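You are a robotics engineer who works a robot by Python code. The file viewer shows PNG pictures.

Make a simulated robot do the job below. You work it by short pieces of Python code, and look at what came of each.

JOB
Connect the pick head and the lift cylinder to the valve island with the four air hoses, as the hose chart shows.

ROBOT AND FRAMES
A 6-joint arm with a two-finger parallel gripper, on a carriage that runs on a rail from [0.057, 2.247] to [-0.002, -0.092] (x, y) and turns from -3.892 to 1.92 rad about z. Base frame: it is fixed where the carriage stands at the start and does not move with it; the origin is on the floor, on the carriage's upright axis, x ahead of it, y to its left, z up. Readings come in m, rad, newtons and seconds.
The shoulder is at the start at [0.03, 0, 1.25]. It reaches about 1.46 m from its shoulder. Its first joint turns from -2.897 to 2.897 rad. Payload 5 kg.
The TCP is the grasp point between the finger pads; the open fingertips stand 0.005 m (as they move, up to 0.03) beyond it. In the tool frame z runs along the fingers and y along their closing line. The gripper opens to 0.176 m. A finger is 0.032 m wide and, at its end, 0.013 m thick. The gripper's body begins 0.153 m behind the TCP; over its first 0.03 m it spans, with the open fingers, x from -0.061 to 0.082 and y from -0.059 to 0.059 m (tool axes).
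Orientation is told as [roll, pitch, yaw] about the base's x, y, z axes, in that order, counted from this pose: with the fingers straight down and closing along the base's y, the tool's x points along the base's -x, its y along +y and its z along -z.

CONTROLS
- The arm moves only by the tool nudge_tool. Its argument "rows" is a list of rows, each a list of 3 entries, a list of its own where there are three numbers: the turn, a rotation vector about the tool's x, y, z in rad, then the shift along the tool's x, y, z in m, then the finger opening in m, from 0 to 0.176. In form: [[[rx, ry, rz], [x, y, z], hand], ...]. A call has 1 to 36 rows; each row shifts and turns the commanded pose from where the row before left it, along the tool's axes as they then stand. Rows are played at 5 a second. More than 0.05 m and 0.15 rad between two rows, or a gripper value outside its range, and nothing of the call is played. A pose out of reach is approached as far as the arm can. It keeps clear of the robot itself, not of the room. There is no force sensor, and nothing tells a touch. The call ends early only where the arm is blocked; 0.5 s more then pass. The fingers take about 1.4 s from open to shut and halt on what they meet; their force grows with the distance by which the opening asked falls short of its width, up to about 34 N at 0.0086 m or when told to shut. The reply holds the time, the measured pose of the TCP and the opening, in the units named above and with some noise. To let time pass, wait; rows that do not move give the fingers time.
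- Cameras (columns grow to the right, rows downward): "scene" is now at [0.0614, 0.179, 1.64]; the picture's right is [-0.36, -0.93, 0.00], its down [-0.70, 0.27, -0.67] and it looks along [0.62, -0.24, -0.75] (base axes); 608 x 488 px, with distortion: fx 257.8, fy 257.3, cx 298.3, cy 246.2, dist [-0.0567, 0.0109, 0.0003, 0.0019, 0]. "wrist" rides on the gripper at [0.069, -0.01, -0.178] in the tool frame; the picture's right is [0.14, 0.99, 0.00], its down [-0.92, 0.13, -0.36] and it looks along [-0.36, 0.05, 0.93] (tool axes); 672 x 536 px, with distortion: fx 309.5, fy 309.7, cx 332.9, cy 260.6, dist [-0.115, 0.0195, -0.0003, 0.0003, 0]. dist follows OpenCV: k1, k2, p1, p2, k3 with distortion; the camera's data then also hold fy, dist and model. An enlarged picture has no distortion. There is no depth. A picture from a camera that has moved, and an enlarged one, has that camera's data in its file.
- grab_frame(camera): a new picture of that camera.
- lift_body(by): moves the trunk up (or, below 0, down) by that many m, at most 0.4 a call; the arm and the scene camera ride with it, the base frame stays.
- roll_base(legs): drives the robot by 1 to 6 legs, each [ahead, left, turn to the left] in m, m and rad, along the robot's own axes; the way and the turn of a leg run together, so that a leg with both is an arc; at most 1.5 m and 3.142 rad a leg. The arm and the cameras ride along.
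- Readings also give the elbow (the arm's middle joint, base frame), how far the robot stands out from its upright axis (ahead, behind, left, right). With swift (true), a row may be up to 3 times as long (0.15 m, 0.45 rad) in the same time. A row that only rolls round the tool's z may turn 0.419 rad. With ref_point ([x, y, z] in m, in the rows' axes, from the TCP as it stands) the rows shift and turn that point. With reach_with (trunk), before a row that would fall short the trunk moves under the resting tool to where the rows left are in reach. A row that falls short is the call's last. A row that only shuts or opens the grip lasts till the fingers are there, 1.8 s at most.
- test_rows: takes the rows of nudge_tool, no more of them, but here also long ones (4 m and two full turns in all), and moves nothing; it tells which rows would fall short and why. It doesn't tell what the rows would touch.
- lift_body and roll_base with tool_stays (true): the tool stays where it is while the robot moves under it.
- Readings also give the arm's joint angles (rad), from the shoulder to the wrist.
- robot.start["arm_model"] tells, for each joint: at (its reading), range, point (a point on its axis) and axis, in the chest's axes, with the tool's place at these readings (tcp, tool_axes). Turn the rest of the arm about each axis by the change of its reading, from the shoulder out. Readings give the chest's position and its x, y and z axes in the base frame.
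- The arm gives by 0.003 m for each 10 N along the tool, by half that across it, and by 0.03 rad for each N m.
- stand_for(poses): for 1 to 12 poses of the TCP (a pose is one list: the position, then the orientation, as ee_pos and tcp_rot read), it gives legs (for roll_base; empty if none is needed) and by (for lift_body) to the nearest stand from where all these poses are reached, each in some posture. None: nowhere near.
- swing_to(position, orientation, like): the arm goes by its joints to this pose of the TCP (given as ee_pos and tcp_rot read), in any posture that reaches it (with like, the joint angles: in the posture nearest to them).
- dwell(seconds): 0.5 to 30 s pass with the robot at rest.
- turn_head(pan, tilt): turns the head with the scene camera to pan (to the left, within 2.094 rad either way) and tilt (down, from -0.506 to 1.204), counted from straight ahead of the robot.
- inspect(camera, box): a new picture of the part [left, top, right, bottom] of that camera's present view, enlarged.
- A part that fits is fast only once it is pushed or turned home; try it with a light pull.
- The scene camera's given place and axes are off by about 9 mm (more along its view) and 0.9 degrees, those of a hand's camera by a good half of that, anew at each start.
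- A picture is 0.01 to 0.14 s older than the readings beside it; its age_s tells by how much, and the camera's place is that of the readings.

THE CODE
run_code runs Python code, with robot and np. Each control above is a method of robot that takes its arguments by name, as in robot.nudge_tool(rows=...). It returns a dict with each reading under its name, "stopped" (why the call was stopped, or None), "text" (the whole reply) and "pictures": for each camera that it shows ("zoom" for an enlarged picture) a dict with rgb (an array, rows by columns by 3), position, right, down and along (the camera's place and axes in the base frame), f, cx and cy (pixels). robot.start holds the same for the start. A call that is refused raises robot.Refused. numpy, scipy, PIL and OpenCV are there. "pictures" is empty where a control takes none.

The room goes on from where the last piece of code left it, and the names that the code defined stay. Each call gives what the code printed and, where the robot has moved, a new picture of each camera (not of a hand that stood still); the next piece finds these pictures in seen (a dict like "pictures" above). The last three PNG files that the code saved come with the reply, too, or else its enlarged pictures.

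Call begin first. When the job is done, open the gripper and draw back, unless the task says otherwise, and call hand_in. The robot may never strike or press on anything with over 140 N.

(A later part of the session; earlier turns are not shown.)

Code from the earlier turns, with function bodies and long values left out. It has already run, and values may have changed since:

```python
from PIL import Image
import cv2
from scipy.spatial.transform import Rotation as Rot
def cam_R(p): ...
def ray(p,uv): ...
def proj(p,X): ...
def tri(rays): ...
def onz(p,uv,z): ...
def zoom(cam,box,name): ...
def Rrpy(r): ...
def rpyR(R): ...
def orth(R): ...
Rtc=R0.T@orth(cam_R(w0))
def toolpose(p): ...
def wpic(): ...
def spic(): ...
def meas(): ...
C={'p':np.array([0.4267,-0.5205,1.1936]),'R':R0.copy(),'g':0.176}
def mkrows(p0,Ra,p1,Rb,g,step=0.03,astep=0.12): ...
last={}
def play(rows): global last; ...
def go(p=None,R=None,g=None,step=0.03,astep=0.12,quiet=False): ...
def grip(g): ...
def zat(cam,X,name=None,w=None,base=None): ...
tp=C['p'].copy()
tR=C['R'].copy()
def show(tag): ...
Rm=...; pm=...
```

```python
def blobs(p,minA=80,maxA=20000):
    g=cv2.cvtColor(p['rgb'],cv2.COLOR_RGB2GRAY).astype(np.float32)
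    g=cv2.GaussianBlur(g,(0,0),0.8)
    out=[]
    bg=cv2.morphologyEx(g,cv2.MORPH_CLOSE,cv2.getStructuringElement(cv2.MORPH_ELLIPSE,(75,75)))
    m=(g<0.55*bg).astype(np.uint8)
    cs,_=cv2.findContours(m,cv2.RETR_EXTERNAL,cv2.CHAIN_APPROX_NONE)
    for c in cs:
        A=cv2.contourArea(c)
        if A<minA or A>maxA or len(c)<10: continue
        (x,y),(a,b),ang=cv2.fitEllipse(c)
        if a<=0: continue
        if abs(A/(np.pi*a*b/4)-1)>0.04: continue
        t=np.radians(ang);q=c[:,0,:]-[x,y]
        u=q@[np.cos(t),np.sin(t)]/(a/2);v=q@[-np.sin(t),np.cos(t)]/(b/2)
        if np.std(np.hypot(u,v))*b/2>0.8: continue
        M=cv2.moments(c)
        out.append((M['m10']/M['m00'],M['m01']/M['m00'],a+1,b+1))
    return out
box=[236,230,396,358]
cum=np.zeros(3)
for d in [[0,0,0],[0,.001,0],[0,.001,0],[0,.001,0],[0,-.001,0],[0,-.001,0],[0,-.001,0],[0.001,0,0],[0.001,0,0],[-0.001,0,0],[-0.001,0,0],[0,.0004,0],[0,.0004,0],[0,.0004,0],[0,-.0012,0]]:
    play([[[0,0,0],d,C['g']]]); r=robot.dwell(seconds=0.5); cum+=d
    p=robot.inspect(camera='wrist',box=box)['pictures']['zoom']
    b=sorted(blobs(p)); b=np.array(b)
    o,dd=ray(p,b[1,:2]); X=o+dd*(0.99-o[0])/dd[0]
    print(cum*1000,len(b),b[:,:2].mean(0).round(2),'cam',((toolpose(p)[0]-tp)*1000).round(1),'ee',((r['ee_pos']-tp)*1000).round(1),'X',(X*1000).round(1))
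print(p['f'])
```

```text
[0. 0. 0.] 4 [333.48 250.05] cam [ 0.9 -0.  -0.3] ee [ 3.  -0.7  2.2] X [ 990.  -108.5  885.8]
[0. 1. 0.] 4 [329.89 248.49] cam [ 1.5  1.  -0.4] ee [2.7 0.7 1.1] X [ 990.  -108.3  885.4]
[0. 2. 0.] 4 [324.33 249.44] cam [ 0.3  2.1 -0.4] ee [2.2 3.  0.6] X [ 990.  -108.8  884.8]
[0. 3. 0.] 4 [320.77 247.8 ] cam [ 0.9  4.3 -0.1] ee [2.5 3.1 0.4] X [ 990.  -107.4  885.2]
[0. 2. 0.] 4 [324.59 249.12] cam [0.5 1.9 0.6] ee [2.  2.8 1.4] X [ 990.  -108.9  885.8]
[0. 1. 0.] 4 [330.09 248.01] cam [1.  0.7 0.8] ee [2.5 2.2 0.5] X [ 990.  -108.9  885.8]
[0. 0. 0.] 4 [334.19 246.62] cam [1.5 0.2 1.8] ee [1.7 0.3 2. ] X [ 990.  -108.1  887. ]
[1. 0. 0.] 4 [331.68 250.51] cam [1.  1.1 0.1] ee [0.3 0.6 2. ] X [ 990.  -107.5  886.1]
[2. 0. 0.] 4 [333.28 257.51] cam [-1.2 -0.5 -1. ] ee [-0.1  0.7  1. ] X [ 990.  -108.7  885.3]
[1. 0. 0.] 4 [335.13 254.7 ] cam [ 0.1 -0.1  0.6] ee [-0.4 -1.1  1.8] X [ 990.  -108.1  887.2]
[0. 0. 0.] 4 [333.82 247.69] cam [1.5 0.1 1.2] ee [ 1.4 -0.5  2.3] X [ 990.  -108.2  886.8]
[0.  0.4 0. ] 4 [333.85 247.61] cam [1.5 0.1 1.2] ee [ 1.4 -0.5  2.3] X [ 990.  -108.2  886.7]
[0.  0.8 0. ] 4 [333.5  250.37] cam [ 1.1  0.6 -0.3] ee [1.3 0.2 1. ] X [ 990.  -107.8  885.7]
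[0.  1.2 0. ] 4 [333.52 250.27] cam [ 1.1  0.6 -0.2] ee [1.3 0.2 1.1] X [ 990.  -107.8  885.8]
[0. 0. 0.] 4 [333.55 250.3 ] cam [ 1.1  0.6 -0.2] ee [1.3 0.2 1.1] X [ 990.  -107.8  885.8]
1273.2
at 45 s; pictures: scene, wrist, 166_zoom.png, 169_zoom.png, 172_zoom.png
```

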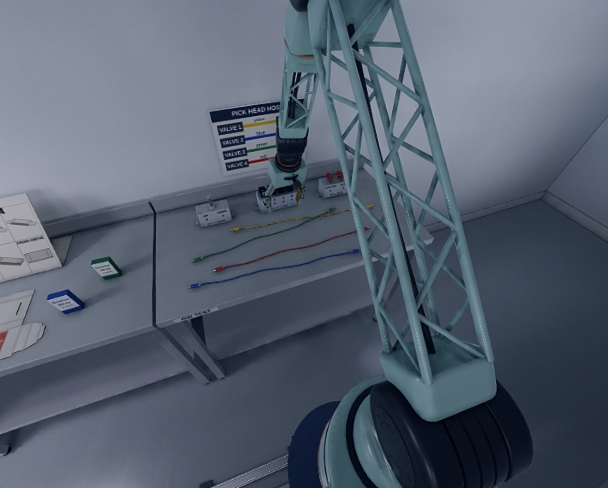

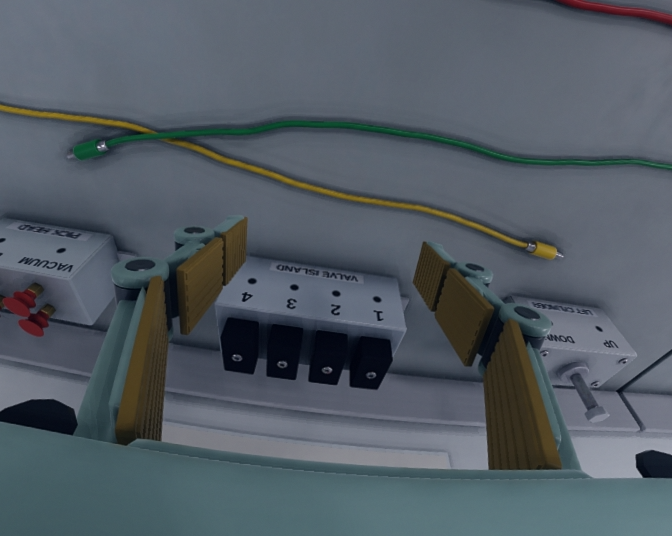

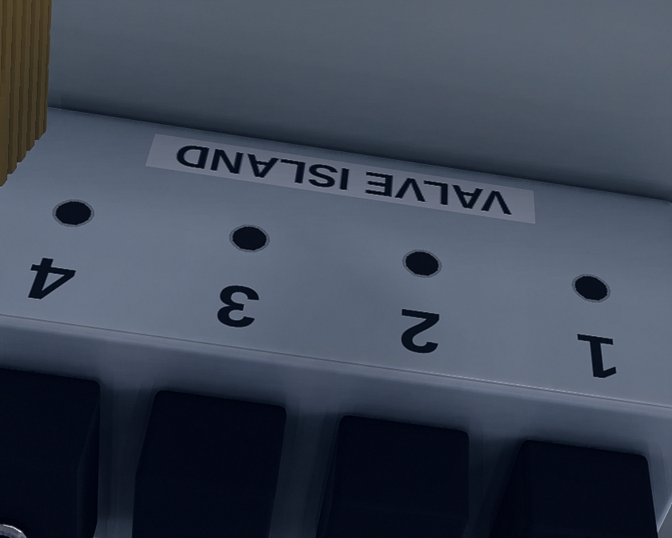

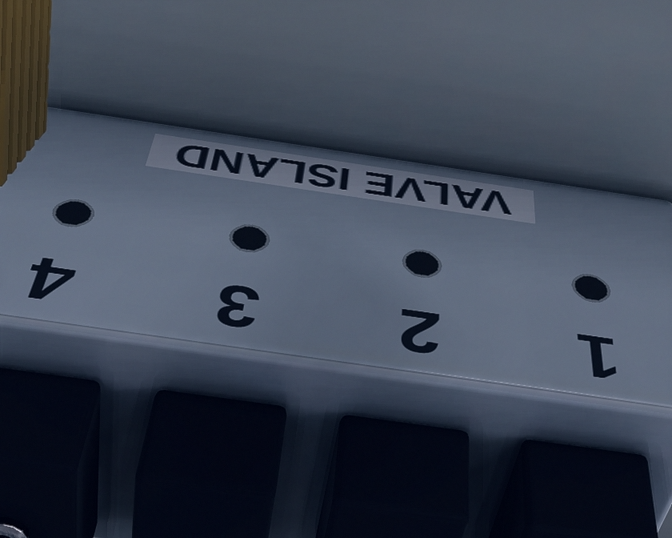

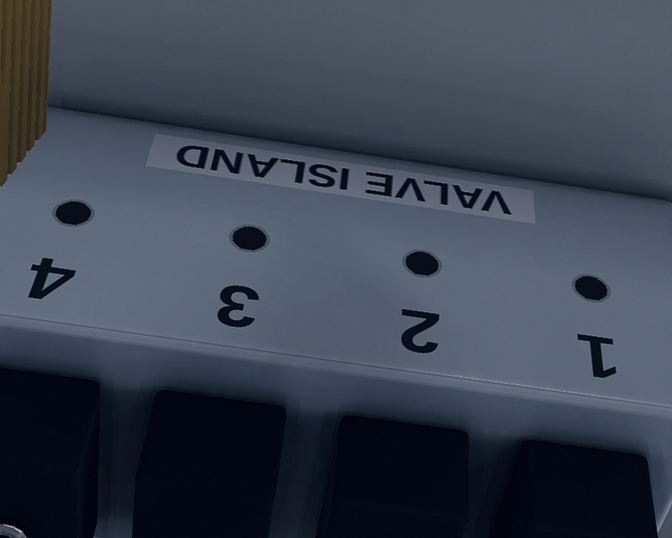

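```python
C.update(p=tp+np.array([0.0012,0,0.0006]),R=tR)
ports={'UP':[0.9875,0.2474,0.885],'DOWN':[0.9875,0.1755,0.885],'1':[0.99,-0.025,0.886],'2':[0.99,-0.0665,0.886],'3':[0.99,-0.108,0.886],'4':[0.99,-0.150,0.886],'VAC':[0.988,-0.350,0.886],'BLOW':[0.988,-0.422,0.886]}
ports={k:np.array(v) for k,v in ports.items()}
views=[]
def record(names,tol=0.015):
    r=robot.dwell(seconds=0.8)
    w=wpic()
    v={'ee':np.array(r['ee_pos']),'eR':Rrpy(r['tcp_rot']),'cp':w['position'],'cR':orth(cam_R(w)),'cmd':(C['p'].copy(),C['R'].copy()),'obs':{},'w':w,'q':r['joint angles']}
    for n in names:
        if (ports[n]-w['position'])@w['along']<0.05: continue
        u=proj(w,ports[n])[0]
        if not(10<u[0]<662 and 10<u[1]<440): continue
        z=zat('wrist',ports[n],base=w)
        u=proj(z,ports[n])[0]; dist=(ports[n]-z['position'])@z['along']
        bs=[b for b in blobs(z) if np.hypot(b[0]-u[0],b[1]-u[1])*dist/z['f']<tol and 0.007<b[3]*dist/z['f']<0.013]
        if bs:
            b=min(bs,key=lambda b:np.hypot(b[0]-u[0],b[1]-u[1]))
            v['obs'][n]=((b[0]-z['cx'])/z['f'],(b[1]-z['cy'])/z['f'],b[2]/z['f'],b[3]/z['f'])
    views.append(v); print(len(views),list(v['obs'].keys()),'cmd err',((v['ee']-C['p'])*1000).round(1))
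    return v
allp=list(ports)
go(g=0.176,quiet=True)
for p,r in [([0.88,-0.08,0.95],[0,-0.3,0]),([0.92,-0.08,0.93],[0,0,0]),([0.86,-0.08,1.05],[0,0,0]),([0.85,-0.08,1.0],[0,-0.2,0.7]),([0.83,-0.08,1.02],[0,0.0,1.4]),([0.85,-0.08,1.0],[0,-0.2,-0.7]),([0.83,-0.08,1.02],[0,0,-1.4]),([0.86,-0.02,1.0],[-0.35,-0.15,0]),([0.86,-0.14,1.0],[0.35,-0.15,0]),([0.8,-0.08,0.95],[0,-0.2,0])]:
    go(p,Rrpy(r),quiet=True); record(allp)
Image.fromarray(np.vstack([np.hstack([cv2.resize(v['w']['rgb'],(336,268)) for v in views[i:i+5]]) for i in (0,5)])).save('a.png')
```

```text
1 ['1', '2', '3', '4'] cmd err [ 1.  -1.1 -0.8]
2 ['1', '2', '3', '4'] cmd err [ 1.3 -1.6  2.6]
3 ['1', '2', '3', '4'] cmd err [-1.1  0.2  0.7]
4 ['UP', 'DOWN', '1', '2', '3'] cmd err [ 2.3 -0.3  1.2]
5 ['DOWN', '3', '4'] cmd err [ 0.2  0.2 -0.4]
6 ['DOWN', '1', '2', '3', '4', 'VAC', 'BLOW'] cmd err [-1.2 -0.6  1.3]
7 ['1', '2', '3', '4', 'VAC'] cmd err [ 0.3 -0.7  2.2]
8 ['1', '2', '3', '4'] cmd err [ 1.  -1.6  0. ]
9 ['1', '2', '3', '4'] cmd err [-0.8  0.6 -1.5]
10 ['DOWN', '1', '2', '3', '4'] cmd err [ 1.8  2.2 -0.2]
at 72 s; pictures: scene, wrist, a.png
```

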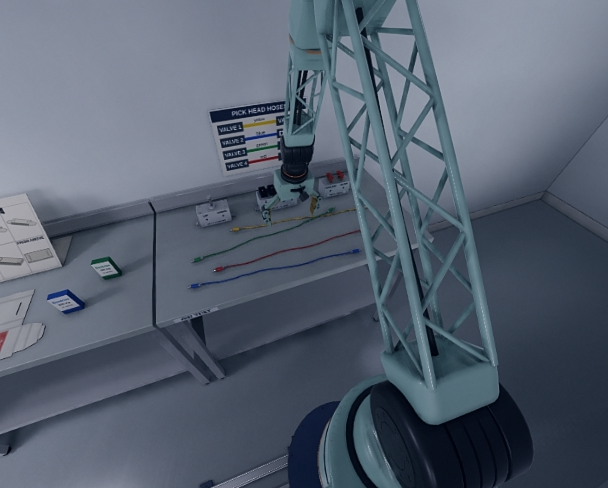

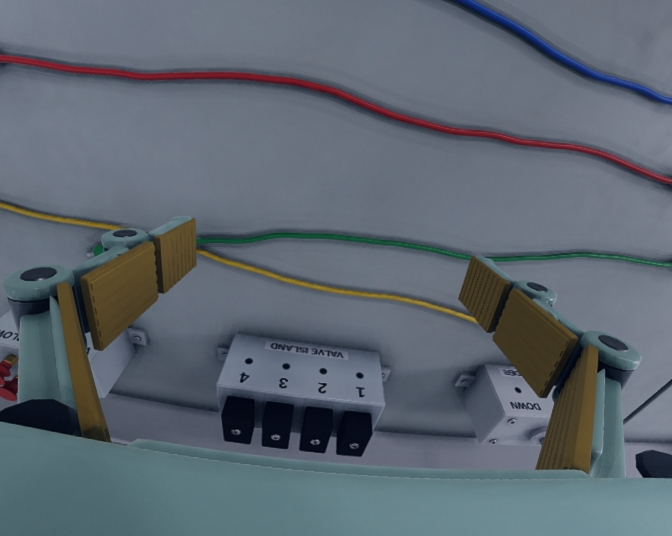

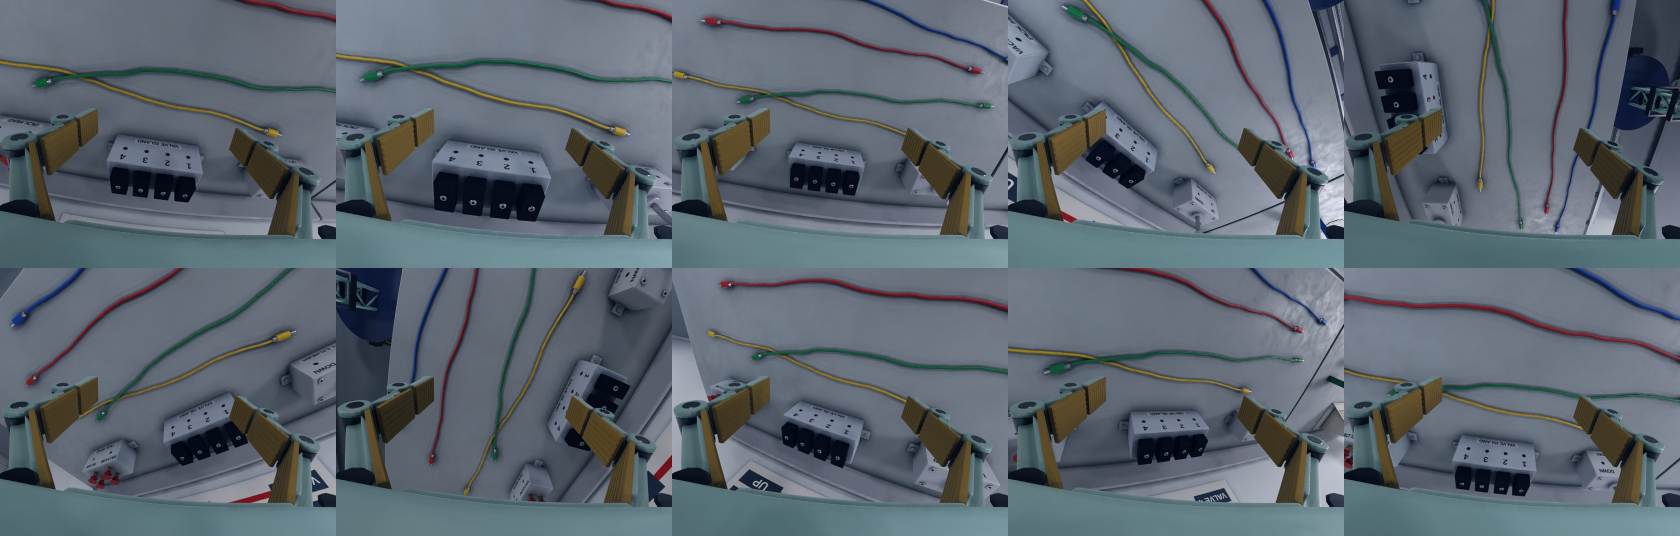

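```python
n0=len(views)
for p,r in [([0.85,0.06,1.05],[0,-0.1,0]),([0.84,0.21,1.0],[0,-0.2,0]),([0.92,0.21,0.93],[0,-0.1,0]),([0.86,0.21,0.94],[0,-0.2,0]),([0.85,0.17,1.0],[0,-0.2,0.7]),([0.85,0.22,1.0],[0,-0.2,-0.7]),([0.82,0.22,1.02],[0,0,-1.3]),
            ([0.82,-0.24,1.05],[0,-0.1,0]),([0.84,-0.385,1.0],[0,-0.2,0]),([0.92,-0.385,0.93],[0,-0.1,0]),([0.86,-0.385,0.94],[0,-0.2,0]),([0.85,-0.39,1.0],[0,-0.2,0.7]),([0.82,-0.39,1.02],[0,0,1.3]),([0.85,-0.35,1.0],[0,-0.2,-0.7])]:
    go(p,Rrpy(r),quiet=True); record(allp)
Image.fromarray(np.vstack([np.hstack([cv2.resize(v['w']['rgb'],(224,179)) for v in views[n0+i:n0+i+7]]) for i in (0,7)])).save('a.png')
```

```text
11 ['UP', 'DOWN', '1', '2', '3'] cmd err [-0.9 -1.  -2. ]
12 ['UP', 'DOWN'] cmd err [ 3.  -2.8 -1.6]
13 ['UP', 'DOWN'] cmd err [ 0.5 -3.4 -1.7]
14 ['UP', 'DOWN'] cmd err [-0.2 -1.9  0.8]
15 ['UP', 'DOWN', '1', '2'] cmd err [ 0.1 -0.5 -1.4]
16 ['UP', 'DOWN', '1', '2', '3', '4', 'VAC'] cmd err [ 1.3 -2.3  0.7]
17 ['UP', 'DOWN', '1', '2'] cmd err [ 2.2 -1.2 -0.4]
18 ['1', '2', '3', '4', 'VAC', 'BLOW'] cmd err [-0.1  1.3  0.4]
19 ['VAC', 'BLOW'] cmd err [-4.1 -1.6  2.2]
20 ['VAC', 'BLOW'] cmd err [-0.1 -3.   1.8]
21 ['VAC', 'BLOW'] cmd err [ 0.3 -1.2 -0.5]
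22 ['1', '2', '3', '4', 'VAC', 'BLOW'] cmd err [-1.  -0.7  0.7]
23 ['3', 'VAC', 'BLOW'] cmd err [ 0.6 -0.7  2.3]
24 ['3', '4', 'VAC', 'BLOW'] cmd err [ 0.1 -1.2  1.1]
at 109 s; pictures: scene, wrist, a.png
```

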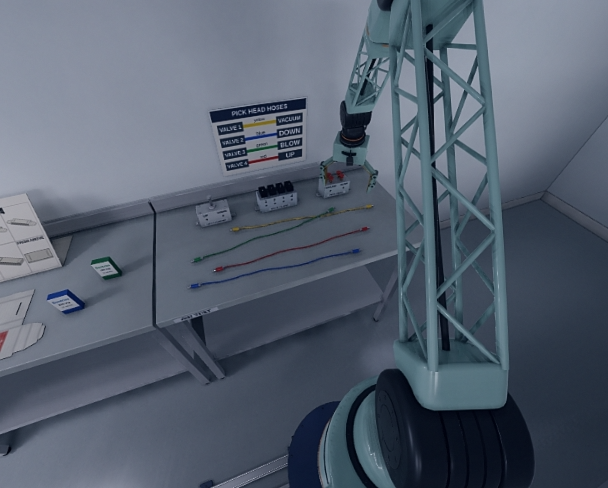

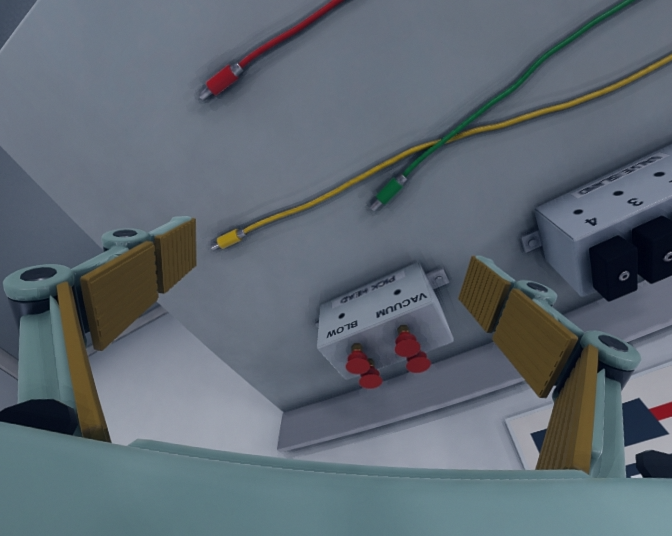

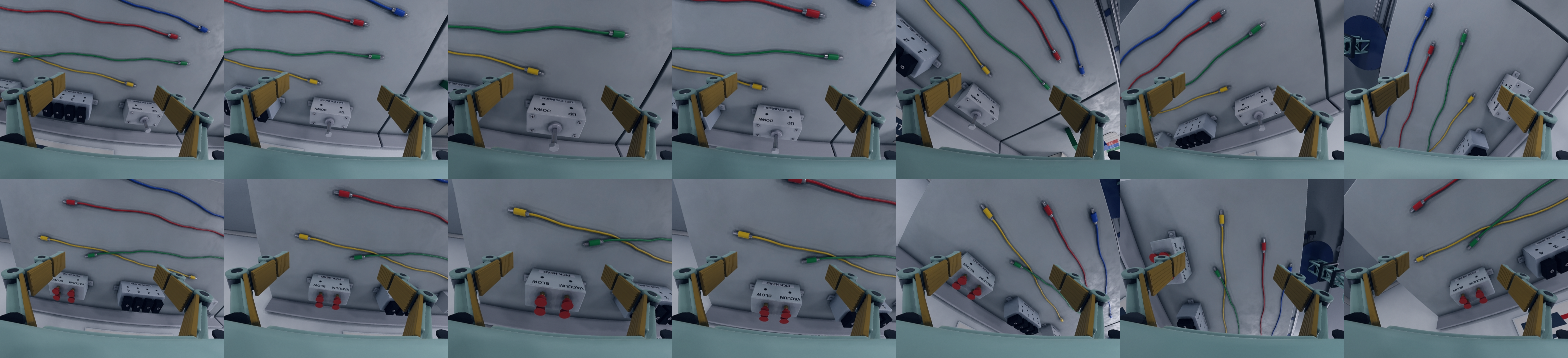

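```python
from scipy.optimize import least_squares
def rv(R): return Rot.from_matrix(R).as_rotvec()
def Ex(v): return Rot.from_rotvec(v).as_matrix()
# nominal camera mount from averaging
pp=np.array([v['eR'].T@(v['cp']-v['ee']) for v in views]); rr=np.array([rv(Rtc.T@v['eR'].T@v['cR']) for v in views])
print('nominal',pp.mean(0),pp.std(0),rr.mean(0),rr.std(0))
pp2=np.array([v['cmd'][1].T@(v['cp']-v['cmd'][0]) for v in views]); print('vs cmd',pp2.mean(0),pp2.std(0))
ptc=pp.mean(0); Rtc=Rtc@Ex(rr.mean(0))
def fuse(v):
    R2=v['cR']@Rtc.T; p2=v['cp']-R2@ptc
    return (v['ee']+p2)/2, v['eR']@Ex(rv(v['eR'].T@R2)/2)
def ba(views,sp=0.0007,sr=0.002):
    F=[fuse(v) for v in views]; N=len(views)
    def res(x,detail=False):
        pc=ptc+x[:3];Rc=Rtc@Ex(x[3:6]);P=x[6:30].reshape(8,3);D=x[30:].reshape(N,6)
        out=[(D[:,:3]/sp).ravel(),(D[:,3:]/sr).ravel(),x[:3]/0.005,x[3:6]/0.01];e=[]
        for v,(p,R),d in zip(views,F,D):
            R=R@Ex(d[3:]);p=p+d[:3];cR=R@Rc;cp=p+R@pc
            for n,o in v['obs'].items():
                c=cR.T@(P[allp.index(n)]-cp); e.append((c[:2]/c[2]-o[:2])*1857/0.5)
        if detail: return np.array(e)*0.5
        return np.concatenate(out+e)
    x0=np.concatenate([np.zeros(6),np.array([ports[n] for n in allp]).ravel(),np.zeros(6*N)])
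    s=least_squares(res,x0,x_scale=0.001,loss='soft_l1',f_scale=3)
    cov=np.linalg.inv(s.jac.T@s.jac);sd=np.sqrt(np.diag(cov))
    e=res(s.x,True);print('pix rms',e.std(0),np.abs(e).max())
    print('mount',s.x[:6],sd[:6]);D=s.x[30:].reshape(N,6);print('pose res',D.std(0))
    for i,n in enumerate(allp): print(n,s.x[6+3*i:9+3*i],sd[6+3*i:9+3*i])
    return s.x,F,D
x,F,D=ba(views)
pc=ptc+x[:3];Rc=Rtc@Ex(x[3:6])
for i,n in enumerate(allp): ports[n]=x[6+3*i:9+3*i].copy()
for v,(p,R),d in zip(views,F,D):
    print(v['cmd'][0],((p+d[:3]-v['cmd'][0])*1000).round(1),(rv(R@Ex(d[3:])@v['cmd'][1].T)*1000).round(1))
for v,(p,R),d in list(zip(views,F,D))[:3]:
    for n,o in v['obs'].items():
        dep=((R@Rc).T@(ports[n]-p-R@pc))[2]; print(n,o[2]*dep*1000,o[3]*dep*1000)
```

```text
nominal [ 0.0694 -0.0093 -0.1779] [0.0008 0.0009 0.0009] [-0.0006  0.0001  0.0003] [0.0013 0.0013 0.0016]
vs cmd [ 0.0692 -0.0096 -0.1781] [0.0012 0.0015 0.0014]
pix rms [4.3437 0.9292] 40.54017648792706
mount [ 0.0007 -0.0019 -0.0025  0.0006  0.0078 -0.0018] [0.0004 0.0004 0.0012 0.001  0.0012 0.001 ]
pose res [0.0014 0.0006 0.0004 0.001  0.001  0.0057]
UP [0.9939 0.2488 0.8907] [0.0005 0.0004 0.0013]
DOWN [0.9921 0.177  0.8908] [0.0004 0.0004 0.0012]
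1 [ 0.9874 -0.0236  0.8907] [0.0003 0.0004 0.0012]
2 [ 0.9864 -0.0655  0.8907] [0.0003 0.0004 0.0012]
3 [ 0.9854 -0.1075  0.8907] [0.0003 0.0004 0.0012]
4 [ 0.9845 -0.1495  0.8907] [0.0003 0.0004 0.0012]
VAC [ 0.9799 -0.3506  0.8904] [0.0005 0.0004 0.0012]
BLOW [ 0.9786 -0.4228  0.8903] [0.0006 0.0004 0.0013]
[ 0.88 -0.08  0.95] [ 1.2 -1.  -0.5] [ 0.6 -1.1  3.5]
[ 0.92 -0.08  0.93] [ 1.8 -1.5  1.6] [ 1.7  1.3 -3.1]
[ 0.86 -0.08  1.05] [-1.3  1.2  0.6] [ 1.2  0.1 -3.6]
[ 0.85 -0.08  1.  ] [ 1.6 -1.   0.7] [-3.5  1.4 -1.7]
[ 0.83 -0.08  1.02] [ 1.  -0.3 -0.2] [ 1.8  0.3 -1.8]
[ 0.85 -0.08  1.  ] [-0.1 -0.3  0.3] [ 0.   0.1 -0.6]
[ 0.83 -0.08  1.02] [-0.1 -0.3  1.5] [ 2.2 -0.3 -3.5]
[ 0.86 -0.02  1.  ] [ 1.  -0.8 -0.2] [ 1.8 -1.8 -2. ]
[ 0.86 -0.14  1.  ] [-0.3  0.6 -0.6] [-3.2 -2.3 -5.3]
[ 0.8  -0.08  0.95] [ 1.8  1.8 -0.1] [-3.7 -0.8 -6.2]
[0.85 0.06 1.05] [-0.7 -1.2 -2.7] [-2.4 -0.5  0.7]
[0.84 0.21 1.  ] [ 2.7 -3.3 -0.7] [ 1.   1.1 -0.1]
[0.92 0.21 0.93] [-0.  -3.4 -1.2] [-2.4 -2.5 -2.3]
[0.86 0.21 0.94] [-0.7 -1.9  0.8] [ 2.3  3.3 -1.8]
[0.85 0.17 1.  ] [ 0.5 -0.4 -0.9] [-4.3 -0.9 -4.5]
[0.85 0.22 1.  ] [ 1.  -1.5 -0. ] [-1.3 -1.2 -1.2]
[0.82 0.22 1.02] [ 1.2 -0.  -0.7] [-4.  -0.3 -1.5]
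[ 0.82 -0.24  1.05] [0.1 0.7 0.9] [-3.4 -2.4 -4.9]
[ 0.84  -0.385  1.   ] [-3.2 -2.3  1.9] [-6.4 -2.4 -5.7]
[ 0.92  -0.385  0.93 ] [ 0.9 -3.4  2.7] [-3.9 -3.8 -2. ]
[ 0.86  -0.385  0.94 ] [ 0.7 -1.7  0.3] [-1.3 -0.5 -3.4]
[ 0.85 -0.39  1.  ] [-0.3 -0.9  0.9] [-6.   0.  -6.3]
[ 0.82 -0.39  1.02] [-6.6  1.7  1.8] [  3.9  -2.2 -33.1]
[ 0.85 -0.35  1.  ] [-0.8 -1.4  1. ] [-1.6  0.6  1. ]
1 5.813473559832332 8.353899535671927
2 5.970765481621519 8.191711804805925
3 5.99064578675572 8.216533665288413
4 5.906114688827161 8.483576562019659
1 4.124210579367506 8.363279198488799
2 4.25702473493524 8.165205366320297
3 4.295294468011474 8.214099481687365
4 4.151944704509551 8.566948100690405
1 4.099843278269133 8.216726366914479
2 4.185935654867753 8.203455316887112
3 4.2031865787642495 8.209941723746702
4 4.094113616357074 8.407956924152646
at 109 s; pictures: none, as the robot has not moved
```

```python
views[22]['obs'].pop('3')
x,F,D=ba(views,sp=0.0006,sr=0.0012)
pc=ptc+x[:3];Rc=Rtc@Ex(x[3:6])
for i,n in enumerate(allp): ports[n]=x[6+3*i:9+3*i].copy()
E=np.array([np.r_[(p+d[:3]-v['cmd'][0])*1000,rv(R@Ex(d[3:])@v['cmd'][1].T)*1000] for v,(p,R),d in zip(views,F,D)])
print(E.mean(0),E.std(0))
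A=np.array([ports[n] for n in allp]); print(np.polyfit(A[:,1],A[:,0],1),np.polyfit(A[:,1],A[:,2],1))
def pose(settle=0.6):
    r=robot.dwell(seconds=settle); w=wpic()
    p,R=fuse({'ee':np.array(r['ee_pos']),'eR':Rrpy(r['tcp_rot']),'cp':w['position'],'cR':orth(cam_R(w))})
    return p,R,w,r
def cal(pic,p,R):
    q=dict(pic);cR=R@Rc
    q.update(position=p+R@pc,right=cR[:,0],down=cR[:,1],along=cR[:,2]);return q
def wz(X,p,R,w,name=None,wd=None):
    return cal(zat('wrist',X,name,w=wd,base=cal(w,p,R)),p,R)
p,R,w,r=pose()
a=wz([0.85,-0.495,0.845],p,R,w,'a.png');b=wz([0.89,-0.305,0.845],p,R,w,'b.png');c=wz([0.715,-0.385,0.845],p,R,w,'c.png')
```

```text
pix rms [5.7666 0.6858] 56.11098775695366
mount [ 0.001  -0.0017 -0.0023  0.0007  0.0067 -0.0012] [0.0004 0.0004 0.001  0.0007 0.001  0.0008]
pose res [0.0006 0.0003 0.0005 0.0003 0.0009 0.0037]
UP [0.9941 0.2488 0.89  ] [0.0004 0.0003 0.0011]
DOWN [0.9921 0.1769 0.8902] [0.0004 0.0003 0.0011]
1 [ 0.9872 -0.0239  0.8904] [0.0003 0.0003 0.001 ]
2 [ 0.9861 -0.0658  0.8904] [0.0003 0.0003 0.001 ]
3 [ 0.985  -0.1078  0.8905] [0.0003 0.0003 0.001 ]
4 [ 0.984  -0.1497  0.8906] [0.0003 0.0003 0.001 ]
VAC [ 0.979  -0.3506  0.8907] [0.0004 0.0003 0.001 ]
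BLOW [ 0.9775 -0.4226  0.8908] [0.0005 0.0004 0.0011]
[ 0.2134 -0.8946  0.3121 -1.3559 -0.6845 -3.4097] [1.2795 1.286  1.2514 2.7154 1.7565 4.7439]
[0.0248 0.9878] [-0.001   0.8904]
at 110 s; pictures: scene, wrist, a.png, b.png, c.png
```

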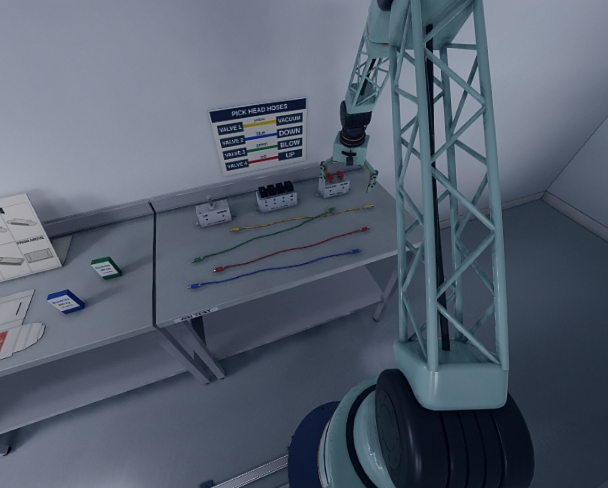

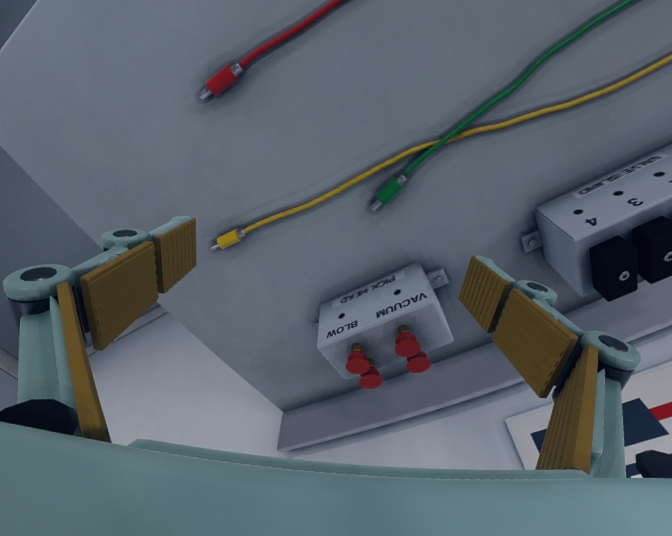

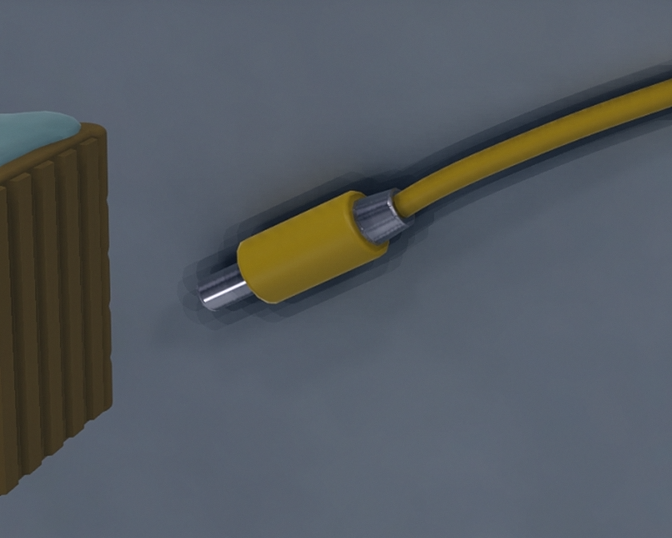

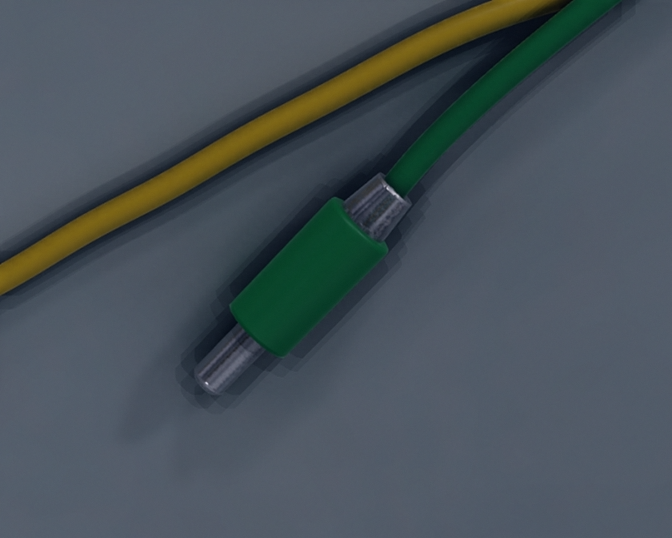

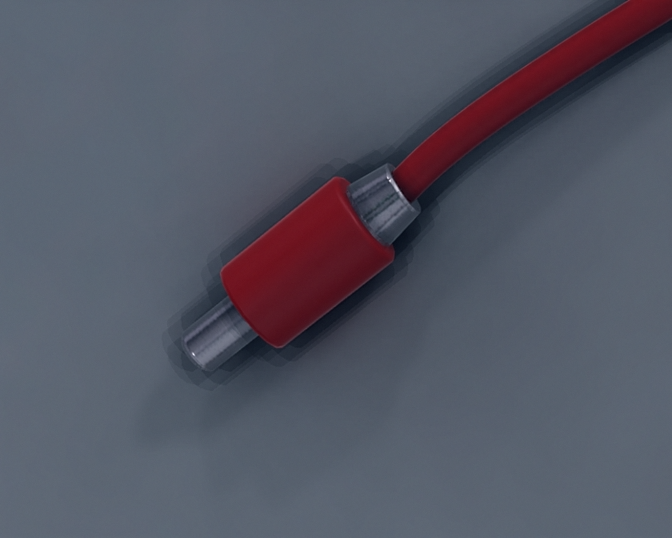

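```python
views[22]['obs']={}
x,F,D=ba(views,sp=0.0006,sr=0.0012)
pc=ptc+x[:3];Rc=Rtc@Ex(x[3:6])
for i,n in enumerate(allp): ports[n]=x[6+3*i:9+3*i].copy()
E=np.array([np.r_[(p+d[:3]-v['cmd'][0])*1000,rv(R@Ex(d[3:])@v['cmd'][1].T)*1000] for v,(p,R),d in zip(views,F,D)])
print(E.mean(0),E.std(0))
A=np.array([ports[n] for n in allp]); print(np.polyfit(A[:,1],A[:,0],1),np.polyfit(A[:,1],A[:,2],1))
print(pc)
# finger pad corners in the wrist camera, at several openings
fz={}
for g in [0.176,0.1,0.04,0.018]:
    grip(g); robot.dwell(seconds=0.5); fz[g]=wpic()
z=robot.inspect(camera='wrist',box=[250,200,430,344])['pictures']['zoom'];Image.fromarray(z['rgb']).save('a.png')
zt=cal(z,np.zeros(3),np.eye(3))
for s in(-1,1):
    print(proj(zt,[[0.016,s*0.009,0.028],[-0.016,s*0.009,0.028],[0.016,s*0.009,0.0]]))
```

```text
pix rms [0.112  0.1202] 0.3242142310654649
mount [ 0.001  -0.002  -0.0027  0.0013  0.007  -0.0007] [0.0004 0.0004 0.001  0.0007 0.001  0.0008]
pose res [0.0004 0.0003 0.0004 0.0003 0.0003 0.0003]
UP [0.9941 0.2487 0.8902] [0.0004 0.0003 0.0011]
DOWN [0.9921 0.1767 0.8904] [0.0004 0.0003 0.0011]
1 [ 0.987  -0.0241  0.8906] [0.0003 0.0003 0.001 ]
2 [ 0.9859 -0.066   0.8906] [0.0003 0.0003 0.001 ]
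3 [ 0.9848 -0.108   0.8907] [0.0003 0.0003 0.001 ]
4 [ 0.9838 -0.1499  0.8908] [0.0003 0.0003 0.001 ]
VAC [ 0.9787 -0.3508  0.8908] [0.0004 0.0003 0.001 ]
BLOW [ 0.977  -0.4228  0.8909] [0.0005 0.0004 0.0011]
[ 0.2288 -0.8955  0.3074 -1.4822 -0.6766 -2.7903] [1.2381 1.2852 1.1441 2.4907 1.7301 2.4501]
[0.0254 0.9876] [-0.0009  0.8906]
[ 0.0704 -0.0113 -0.1806]
t 110.3 at [ 0.8491 -0.352   1.0019] err mm [-0.8716 -1.9992  1.9088] rot err [-0.0042 -0.0004  0.0025] gap 0.1756
t 111.8 at [ 0.8491 -0.352   1.0019] err mm [-0.8766 -2.0091  1.9098] rot err [-0.0042 -0.0004  0.0024] gap 0.0994
t 113.3 at [ 0.8491 -0.352   1.0019] err mm [-0.8766 -2.0091  1.9098] rot err [-0.0042 -0.0004  0.0024] gap 0.04
t 114.4 at [ 0.8491 -0.352   1.0019] err mm [-0.8789 -2.0127  1.91  ] rot err [-0.0042 -0.0004  0.0024] gap 0.018
[[273.2791  94.2961]
 [252.3419 249.6182]
 [269.3955 137.0562]]
[[367.4234 107.2126]
 [341.8372 261.1812]
 [376.5732 151.5262]]
at 115 s; pictures: scene, wrist, a.png
```

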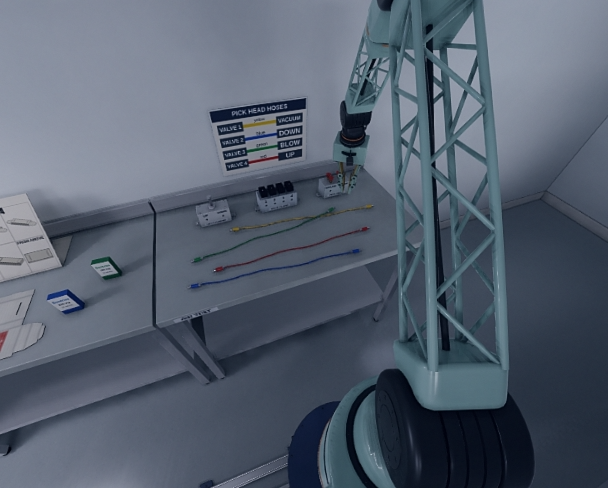

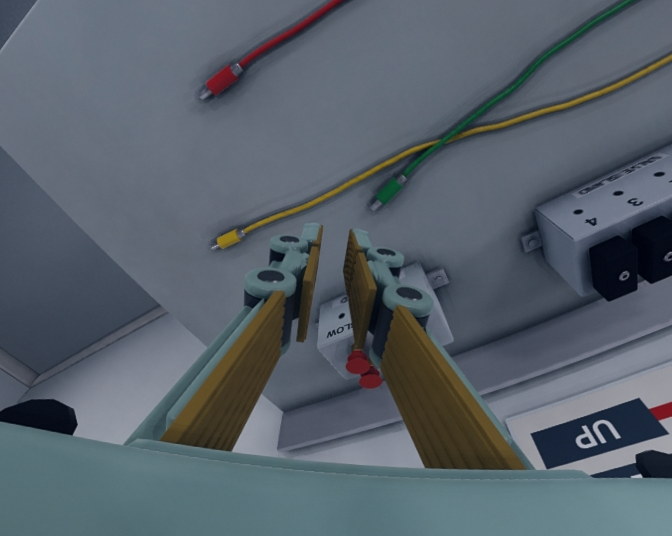

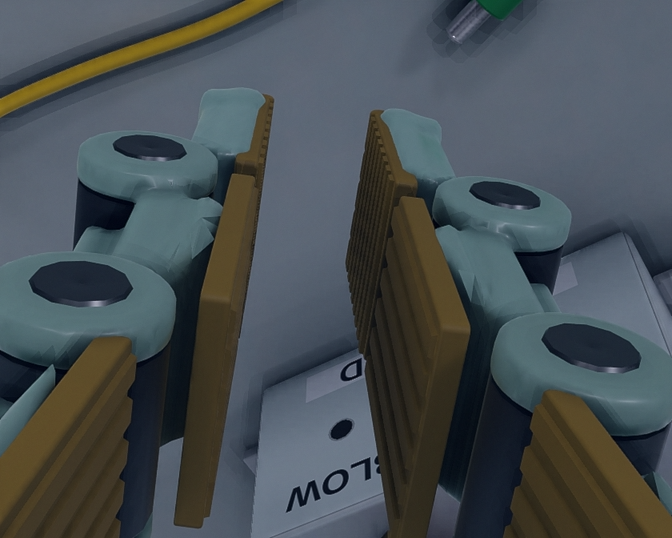

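```python
import time
def go(p=None,R=None,g=None,step=0.03,astep=0.12):
    p=C['p'] if p is None else np.array(p,float); R=C['R'] if R is None else R; g=C['g'] if g is None else g
    ok=play(mkrows(C['p'],C['R'],p,R,g,step,astep))
    C.update(p=p.copy(),R=R.copy(),g=g)
    if not ok:
        pm,Rm,_,_=pose(); C.update(p=pm,R=Rm); raise RuntimeError('stopped at %s'%pm)
def grip(g): go(g=g)
X=np.array([0.85,-0.492,0.848])
pv=[]
for p,r in [([0.85,-0.46,0.95],[0,0,-1.6]),([0.86,-0.49,0.93],[0,0,0]),([0.80,-0.49,0.93],[0,-0.3,0]),([0.85,-0.43,0.93],[0,-0.3,-1.2]),([0.85,-0.55,0.95],[0,0.0,-1.6])]:
    go(p,Rrpy(r),g=0.1); p,R,w,_=pose(); pv.append(wz(X,p,R,w))
Image.fromarray(np.vstack([np.hstack([v['rgb'] for v in pv[:3]]),np.hstack([v['rgb'] for v in pv[3:]]+[pv[0]['rgb']*0])])).save('a.png')
```

```text
at 128 s; pictures: scene, wrist
```

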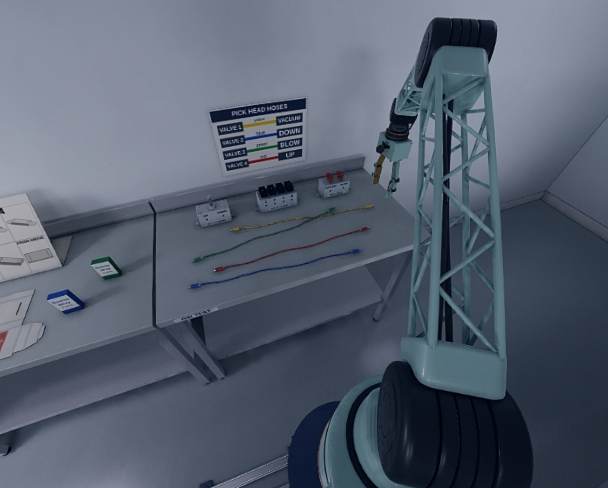

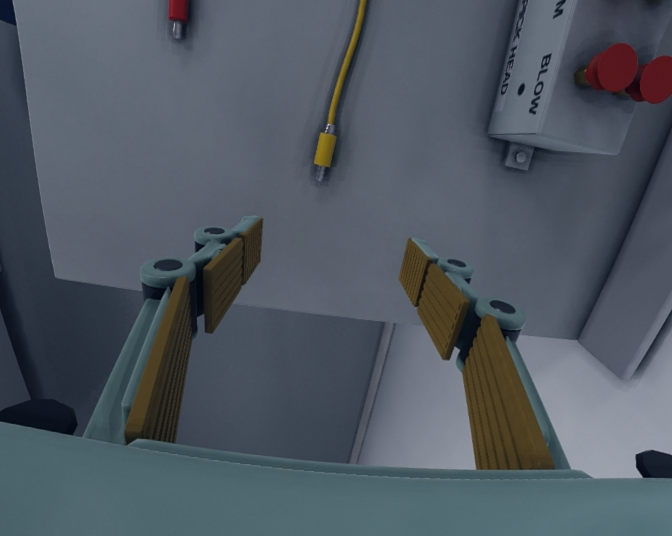

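View /workdir/runs/start0/a.png

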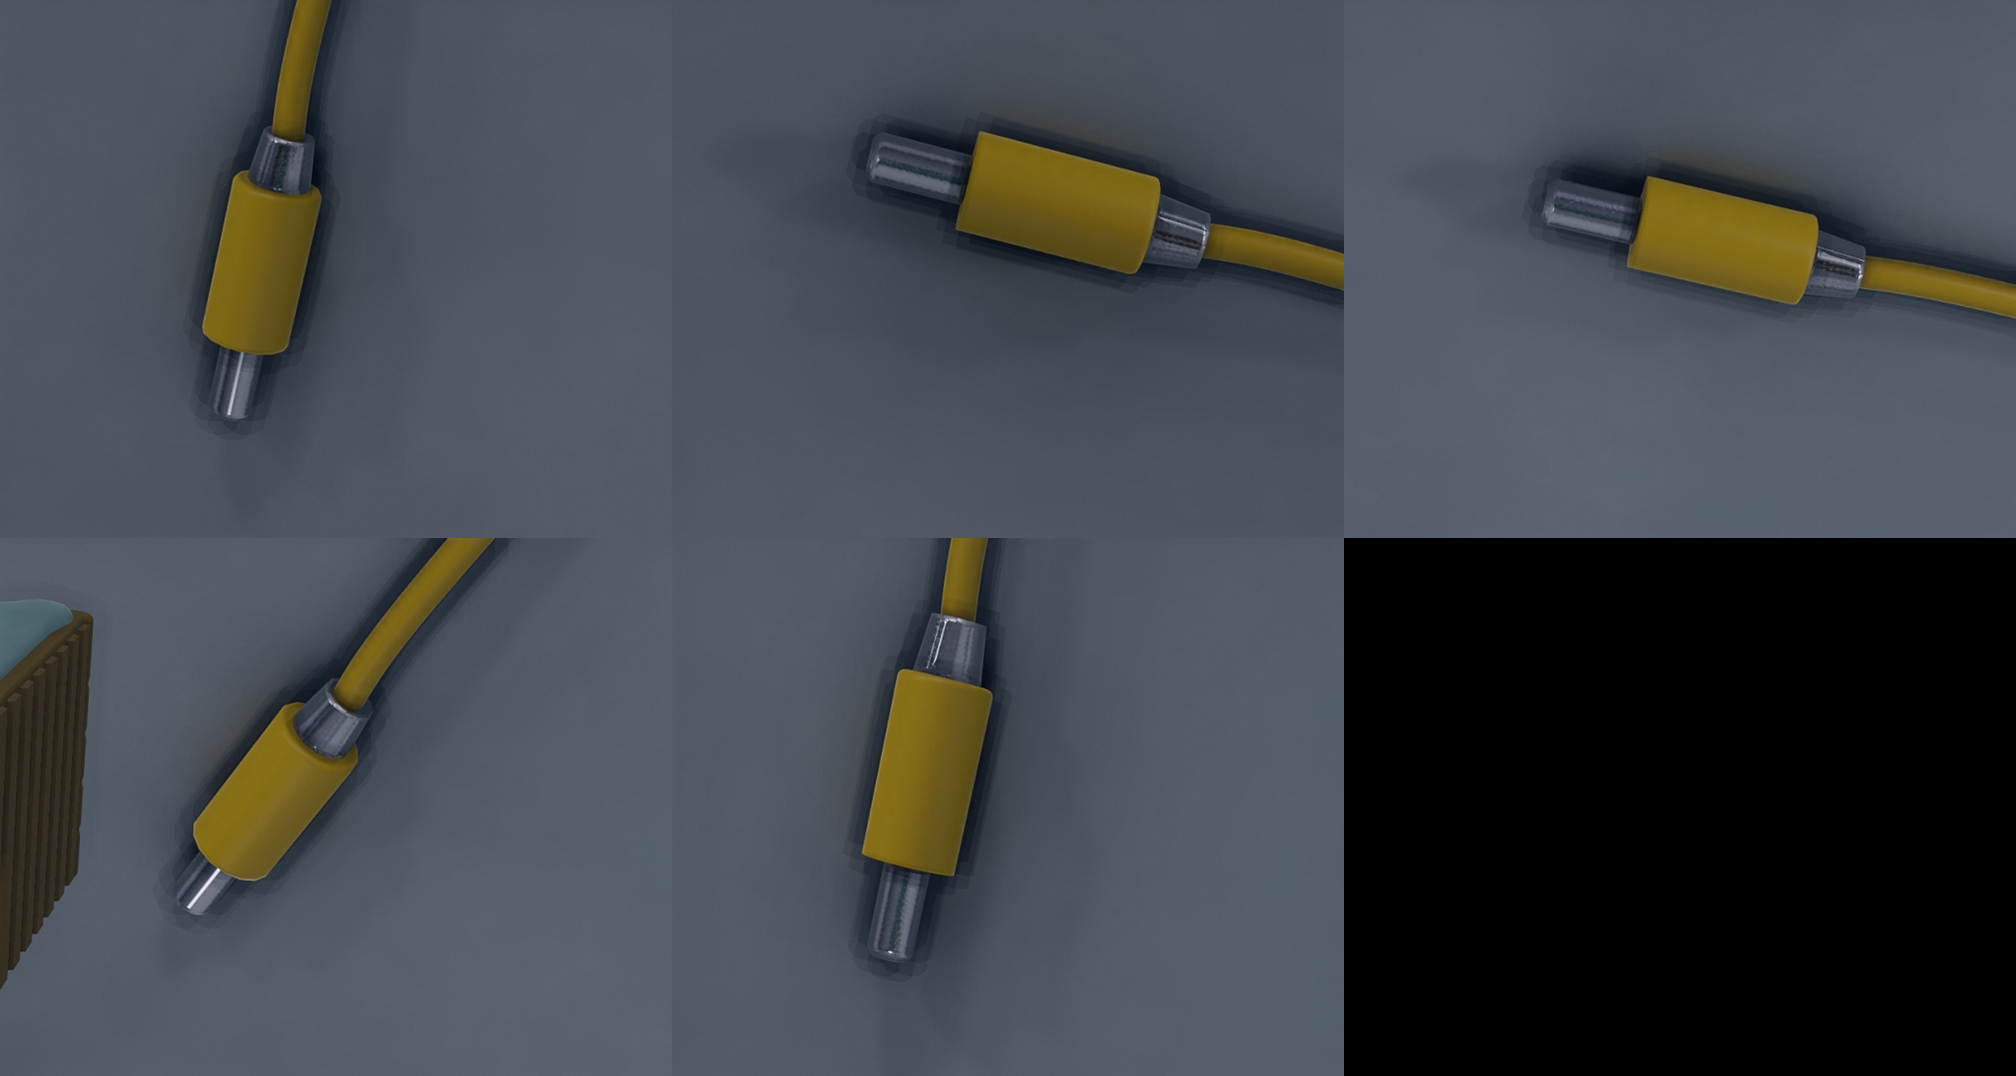

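```python
def score(rgb,col):
    f=cv2.GaussianBlur(rgb.astype(np.float32),(0,0),0.7); r,g,b=f[...,0],f[...,1],f[...,2]
    s=r+g+b+25
    if col=='yellow': return (np.minimum(r,g)-b)/s,0.08
    if col=='red': return (r-np.maximum(g,b))/s,0.10
    if col=='green': return (g-(r+b)/2)/s,0.085
    if col=='blue': return (b-(r+g)/2)/s,0.2
def bodycontour(pic,col,X):
    sc,th=score(pic['rgb'],col); m=(sc>th).astype(np.uint8)
    dep=(X-pic['position'])@pic['along']; k=int(0.009*pic['f']/dep)|1
    core=cv2.morphologyEx(m,cv2.MORPH_OPEN,cv2.getStructuringElement(cv2.MORPH_ELLIPSE,(k,k)))
    n,lab,st,ce=cv2.connectedComponentsWithStats(core); u=proj(pic,X)[0]
    i=1+np.argmin(np.linalg.norm(ce[1:]-u,axis=1))
    m=m&cv2.dilate((lab==i).astype(np.uint8),cv2.getStructuringElement(cv2.MORPH_ELLIPSE,(k//2|1,k//2|1)))
    c=max(cv2.findContours(m,cv2.RETR_EXTERNAL,cv2.CHAIN_APPROX_NONE)[0],key=len)[:,0,:].astype(float)
    cen=c.mean(0); t=np.roll(c,-3,0)-np.roll(c,3,0); nn=np.c_[t[:,1],-t[:,0]]; nn/=np.linalg.norm(nn,axis=1)[:,None]+1e-9
    if np.mean(np.sum(nn*(c-cen),1))<0: nn=-nn
    return (c+0.5*nn)[::3],ce[i]
def rays(pic,uv):
    d=np.c_[(uv[:,0]-pic['cx'])/pic['f'],(uv[:,1]-pic['cy'])/pic['f'],np.ones(len(uv))]@cam_R(pic).T
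    return d/np.linalg.norm(d,axis=1)[:,None]
def raysdf(o,d,Fp,a,r,s0,s1,bev=0.0006):
    # cylinder from s0 to s1 along a, measured from Fp
    c=Fp+a*(s0+s1)/2;h=(s1-s0)/2
    def f(t):
        q=o+d*t[:,None]-c; s=q@a; rad=np.linalg.norm(q-s[:,None]*a,axis=1)
        u=rad-r+bev;v=np.abs(s)-h+bev
        return np.minimum(np.maximum(u,v),0)+np.hypot(np.maximum(u,0),np.maximum(v,0))-bev
    t0=d@(c-o);lo=t0-0.04;hi=t0+0.04
    for i in range(36):
        m1=lo+(hi-lo)*0.382;m2=lo+(hi-lo)*0.618;k=f(m1)<f(m2)
        hi=np.where(k,m2,hi);lo=np.where(k,lo,m1)
    return f((lo+hi)/2)
def axis(yaw,el): return np.array([np.cos(yaw)*np.cos(el),np.sin(yaw)*np.cos(el),np.sin(el)])
PL={'r':0.0073,'L':0.028,'rt':0.0038,'Lt':0.014}
def fitplug(pics_,col,X,yaw,shape=False,zprior=None):
    cs=[bodycontour(p,col,X) for p in pics_]
    if len(pics_)>1: X=tri([ray(p,c[1]) for p,c in zip(pics_,cs)])[0]
    else: X=onz(pics_[0],cs[0][1],X[2])
    ds=[rays(p,c[0]) for p,c in zip(pics_,cs)];n=len(pics_)
    def res(x):
        a=axis(x[3],x[4]);r,L=(x[5],x[6]) if shape else (PL['r'],PL['L'])
        out=[raysdf(p['position']+x[7+3*i:10+3*i],d,x[:3],a,r,-L,0)/0.0002 for i,(p,d) in enumerate(zip(pics_,ds))]
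        out.append(x[7:]/0.0005);out.append([(x[5]-PL['r'])/0.01,(x[6]-PL['L'])/0.01])
        if zprior is not None: out.append([(x[2]-zprior)/0.0005,x[4]/0.02])
        return np.concatenate(out)
    x0=np.r_[X+axis(yaw,0)*PL['L']/2,yaw,0,PL['r'],PL['L'],np.zeros(3*n)]
    s=least_squares(res,x0,x_scale=np.r_[[1e-3]*3,0.05,0.05,[1e-3]*(2+3*n)],loss='soft_l1',diff_step=None,jac='3-point',max_nfev=30)
    s=least_squares(res,s.x,x_scale=np.r_[[1e-3]*3,0.05,0.05,[1e-3]*(2+3*n)],loss='cauchy',max_nfev=30)
    print('front',s.x[:3],'yaw %.3f el %.3f'%tuple(s.x[3:5]),'r,L',s.x[5:7],'med res mm',np.median(np.abs(s.fun))*0.2)
    return s.x
def circ(Fp,a,r,s):
    u=np.cross(a,[0.1,0.2,1]);u/=np.linalg.norm(u);v=np.cross(a,u);t=np.linspace(0,2*np.pi,48)
    return Fp+a*s+r*(np.cos(t)[:,None]*u+np.sin(t)[:,None]*v)
def overlay(pic,Fp,a,im=None,colr=(255,0,255)):
    im=pic['rgb'].copy() if im is None else im
    for r,s0,s1 in [(PL['r'],-PL['L'],0),(PL['rt'],0,PL['Lt'])]:
        u=proj(pic,np.vstack([circ(Fp,a,r,s0),circ(Fp,a,r,s1)]))
        cv2.polylines(im,[np.round(cv2.convexHull(u.astype(np.float32))*16).astype(np.int32)],True,colr,1,cv2.LINE_AA,4)
    return im
def crop(im,u,w=336,h=336):
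    l=int(np.clip(u[0]-w/2,0,im.shape[1]-w));t=int(np.clip(u[1]-h/2,0,im.shape[0]-h));return im[t:t+h,l:l+w]
t0=time.time();xf=fitplug(pv,'yellow',X,-1.65,shape=True);print(time.time()-t0,xf[7:].reshape(-1,3))
PL['r'],PL['L']=xf[5:7]
ims=[]
for i,p in enumerate(pv):
    q=dict(p);q['position']=p['position']+xf[7+3*i:10+3*i]
    ims.append(crop(overlay(q,xf[:3],axis(*xf[3:5])),proj(q,xf[:3]-0.005*axis(*xf[3:5]))[0]))
Image.fromarray(np.vstack([np.hstack(ims[:3]),np.hstack(ims[3:]+[ims[0]*0])])).save('a.png')
```

```text
front [ 0.835  -0.4999  0.8616] yaw -1.682 el 0.002 r,L [0.0069 0.0254] med res mm 0.04790847141642341
26.743717432022095 [[-0.0006  0.     -0.0001]
 [ 0.0005  0.0002 -0.0012]
 [ 0.0029 -0.0001  0.0004]
 [ 0.0002  0.0001  0.0001]
 [-0.0005 -0.0002 -0.0039]]
at 128 s; pictures: a.png
```

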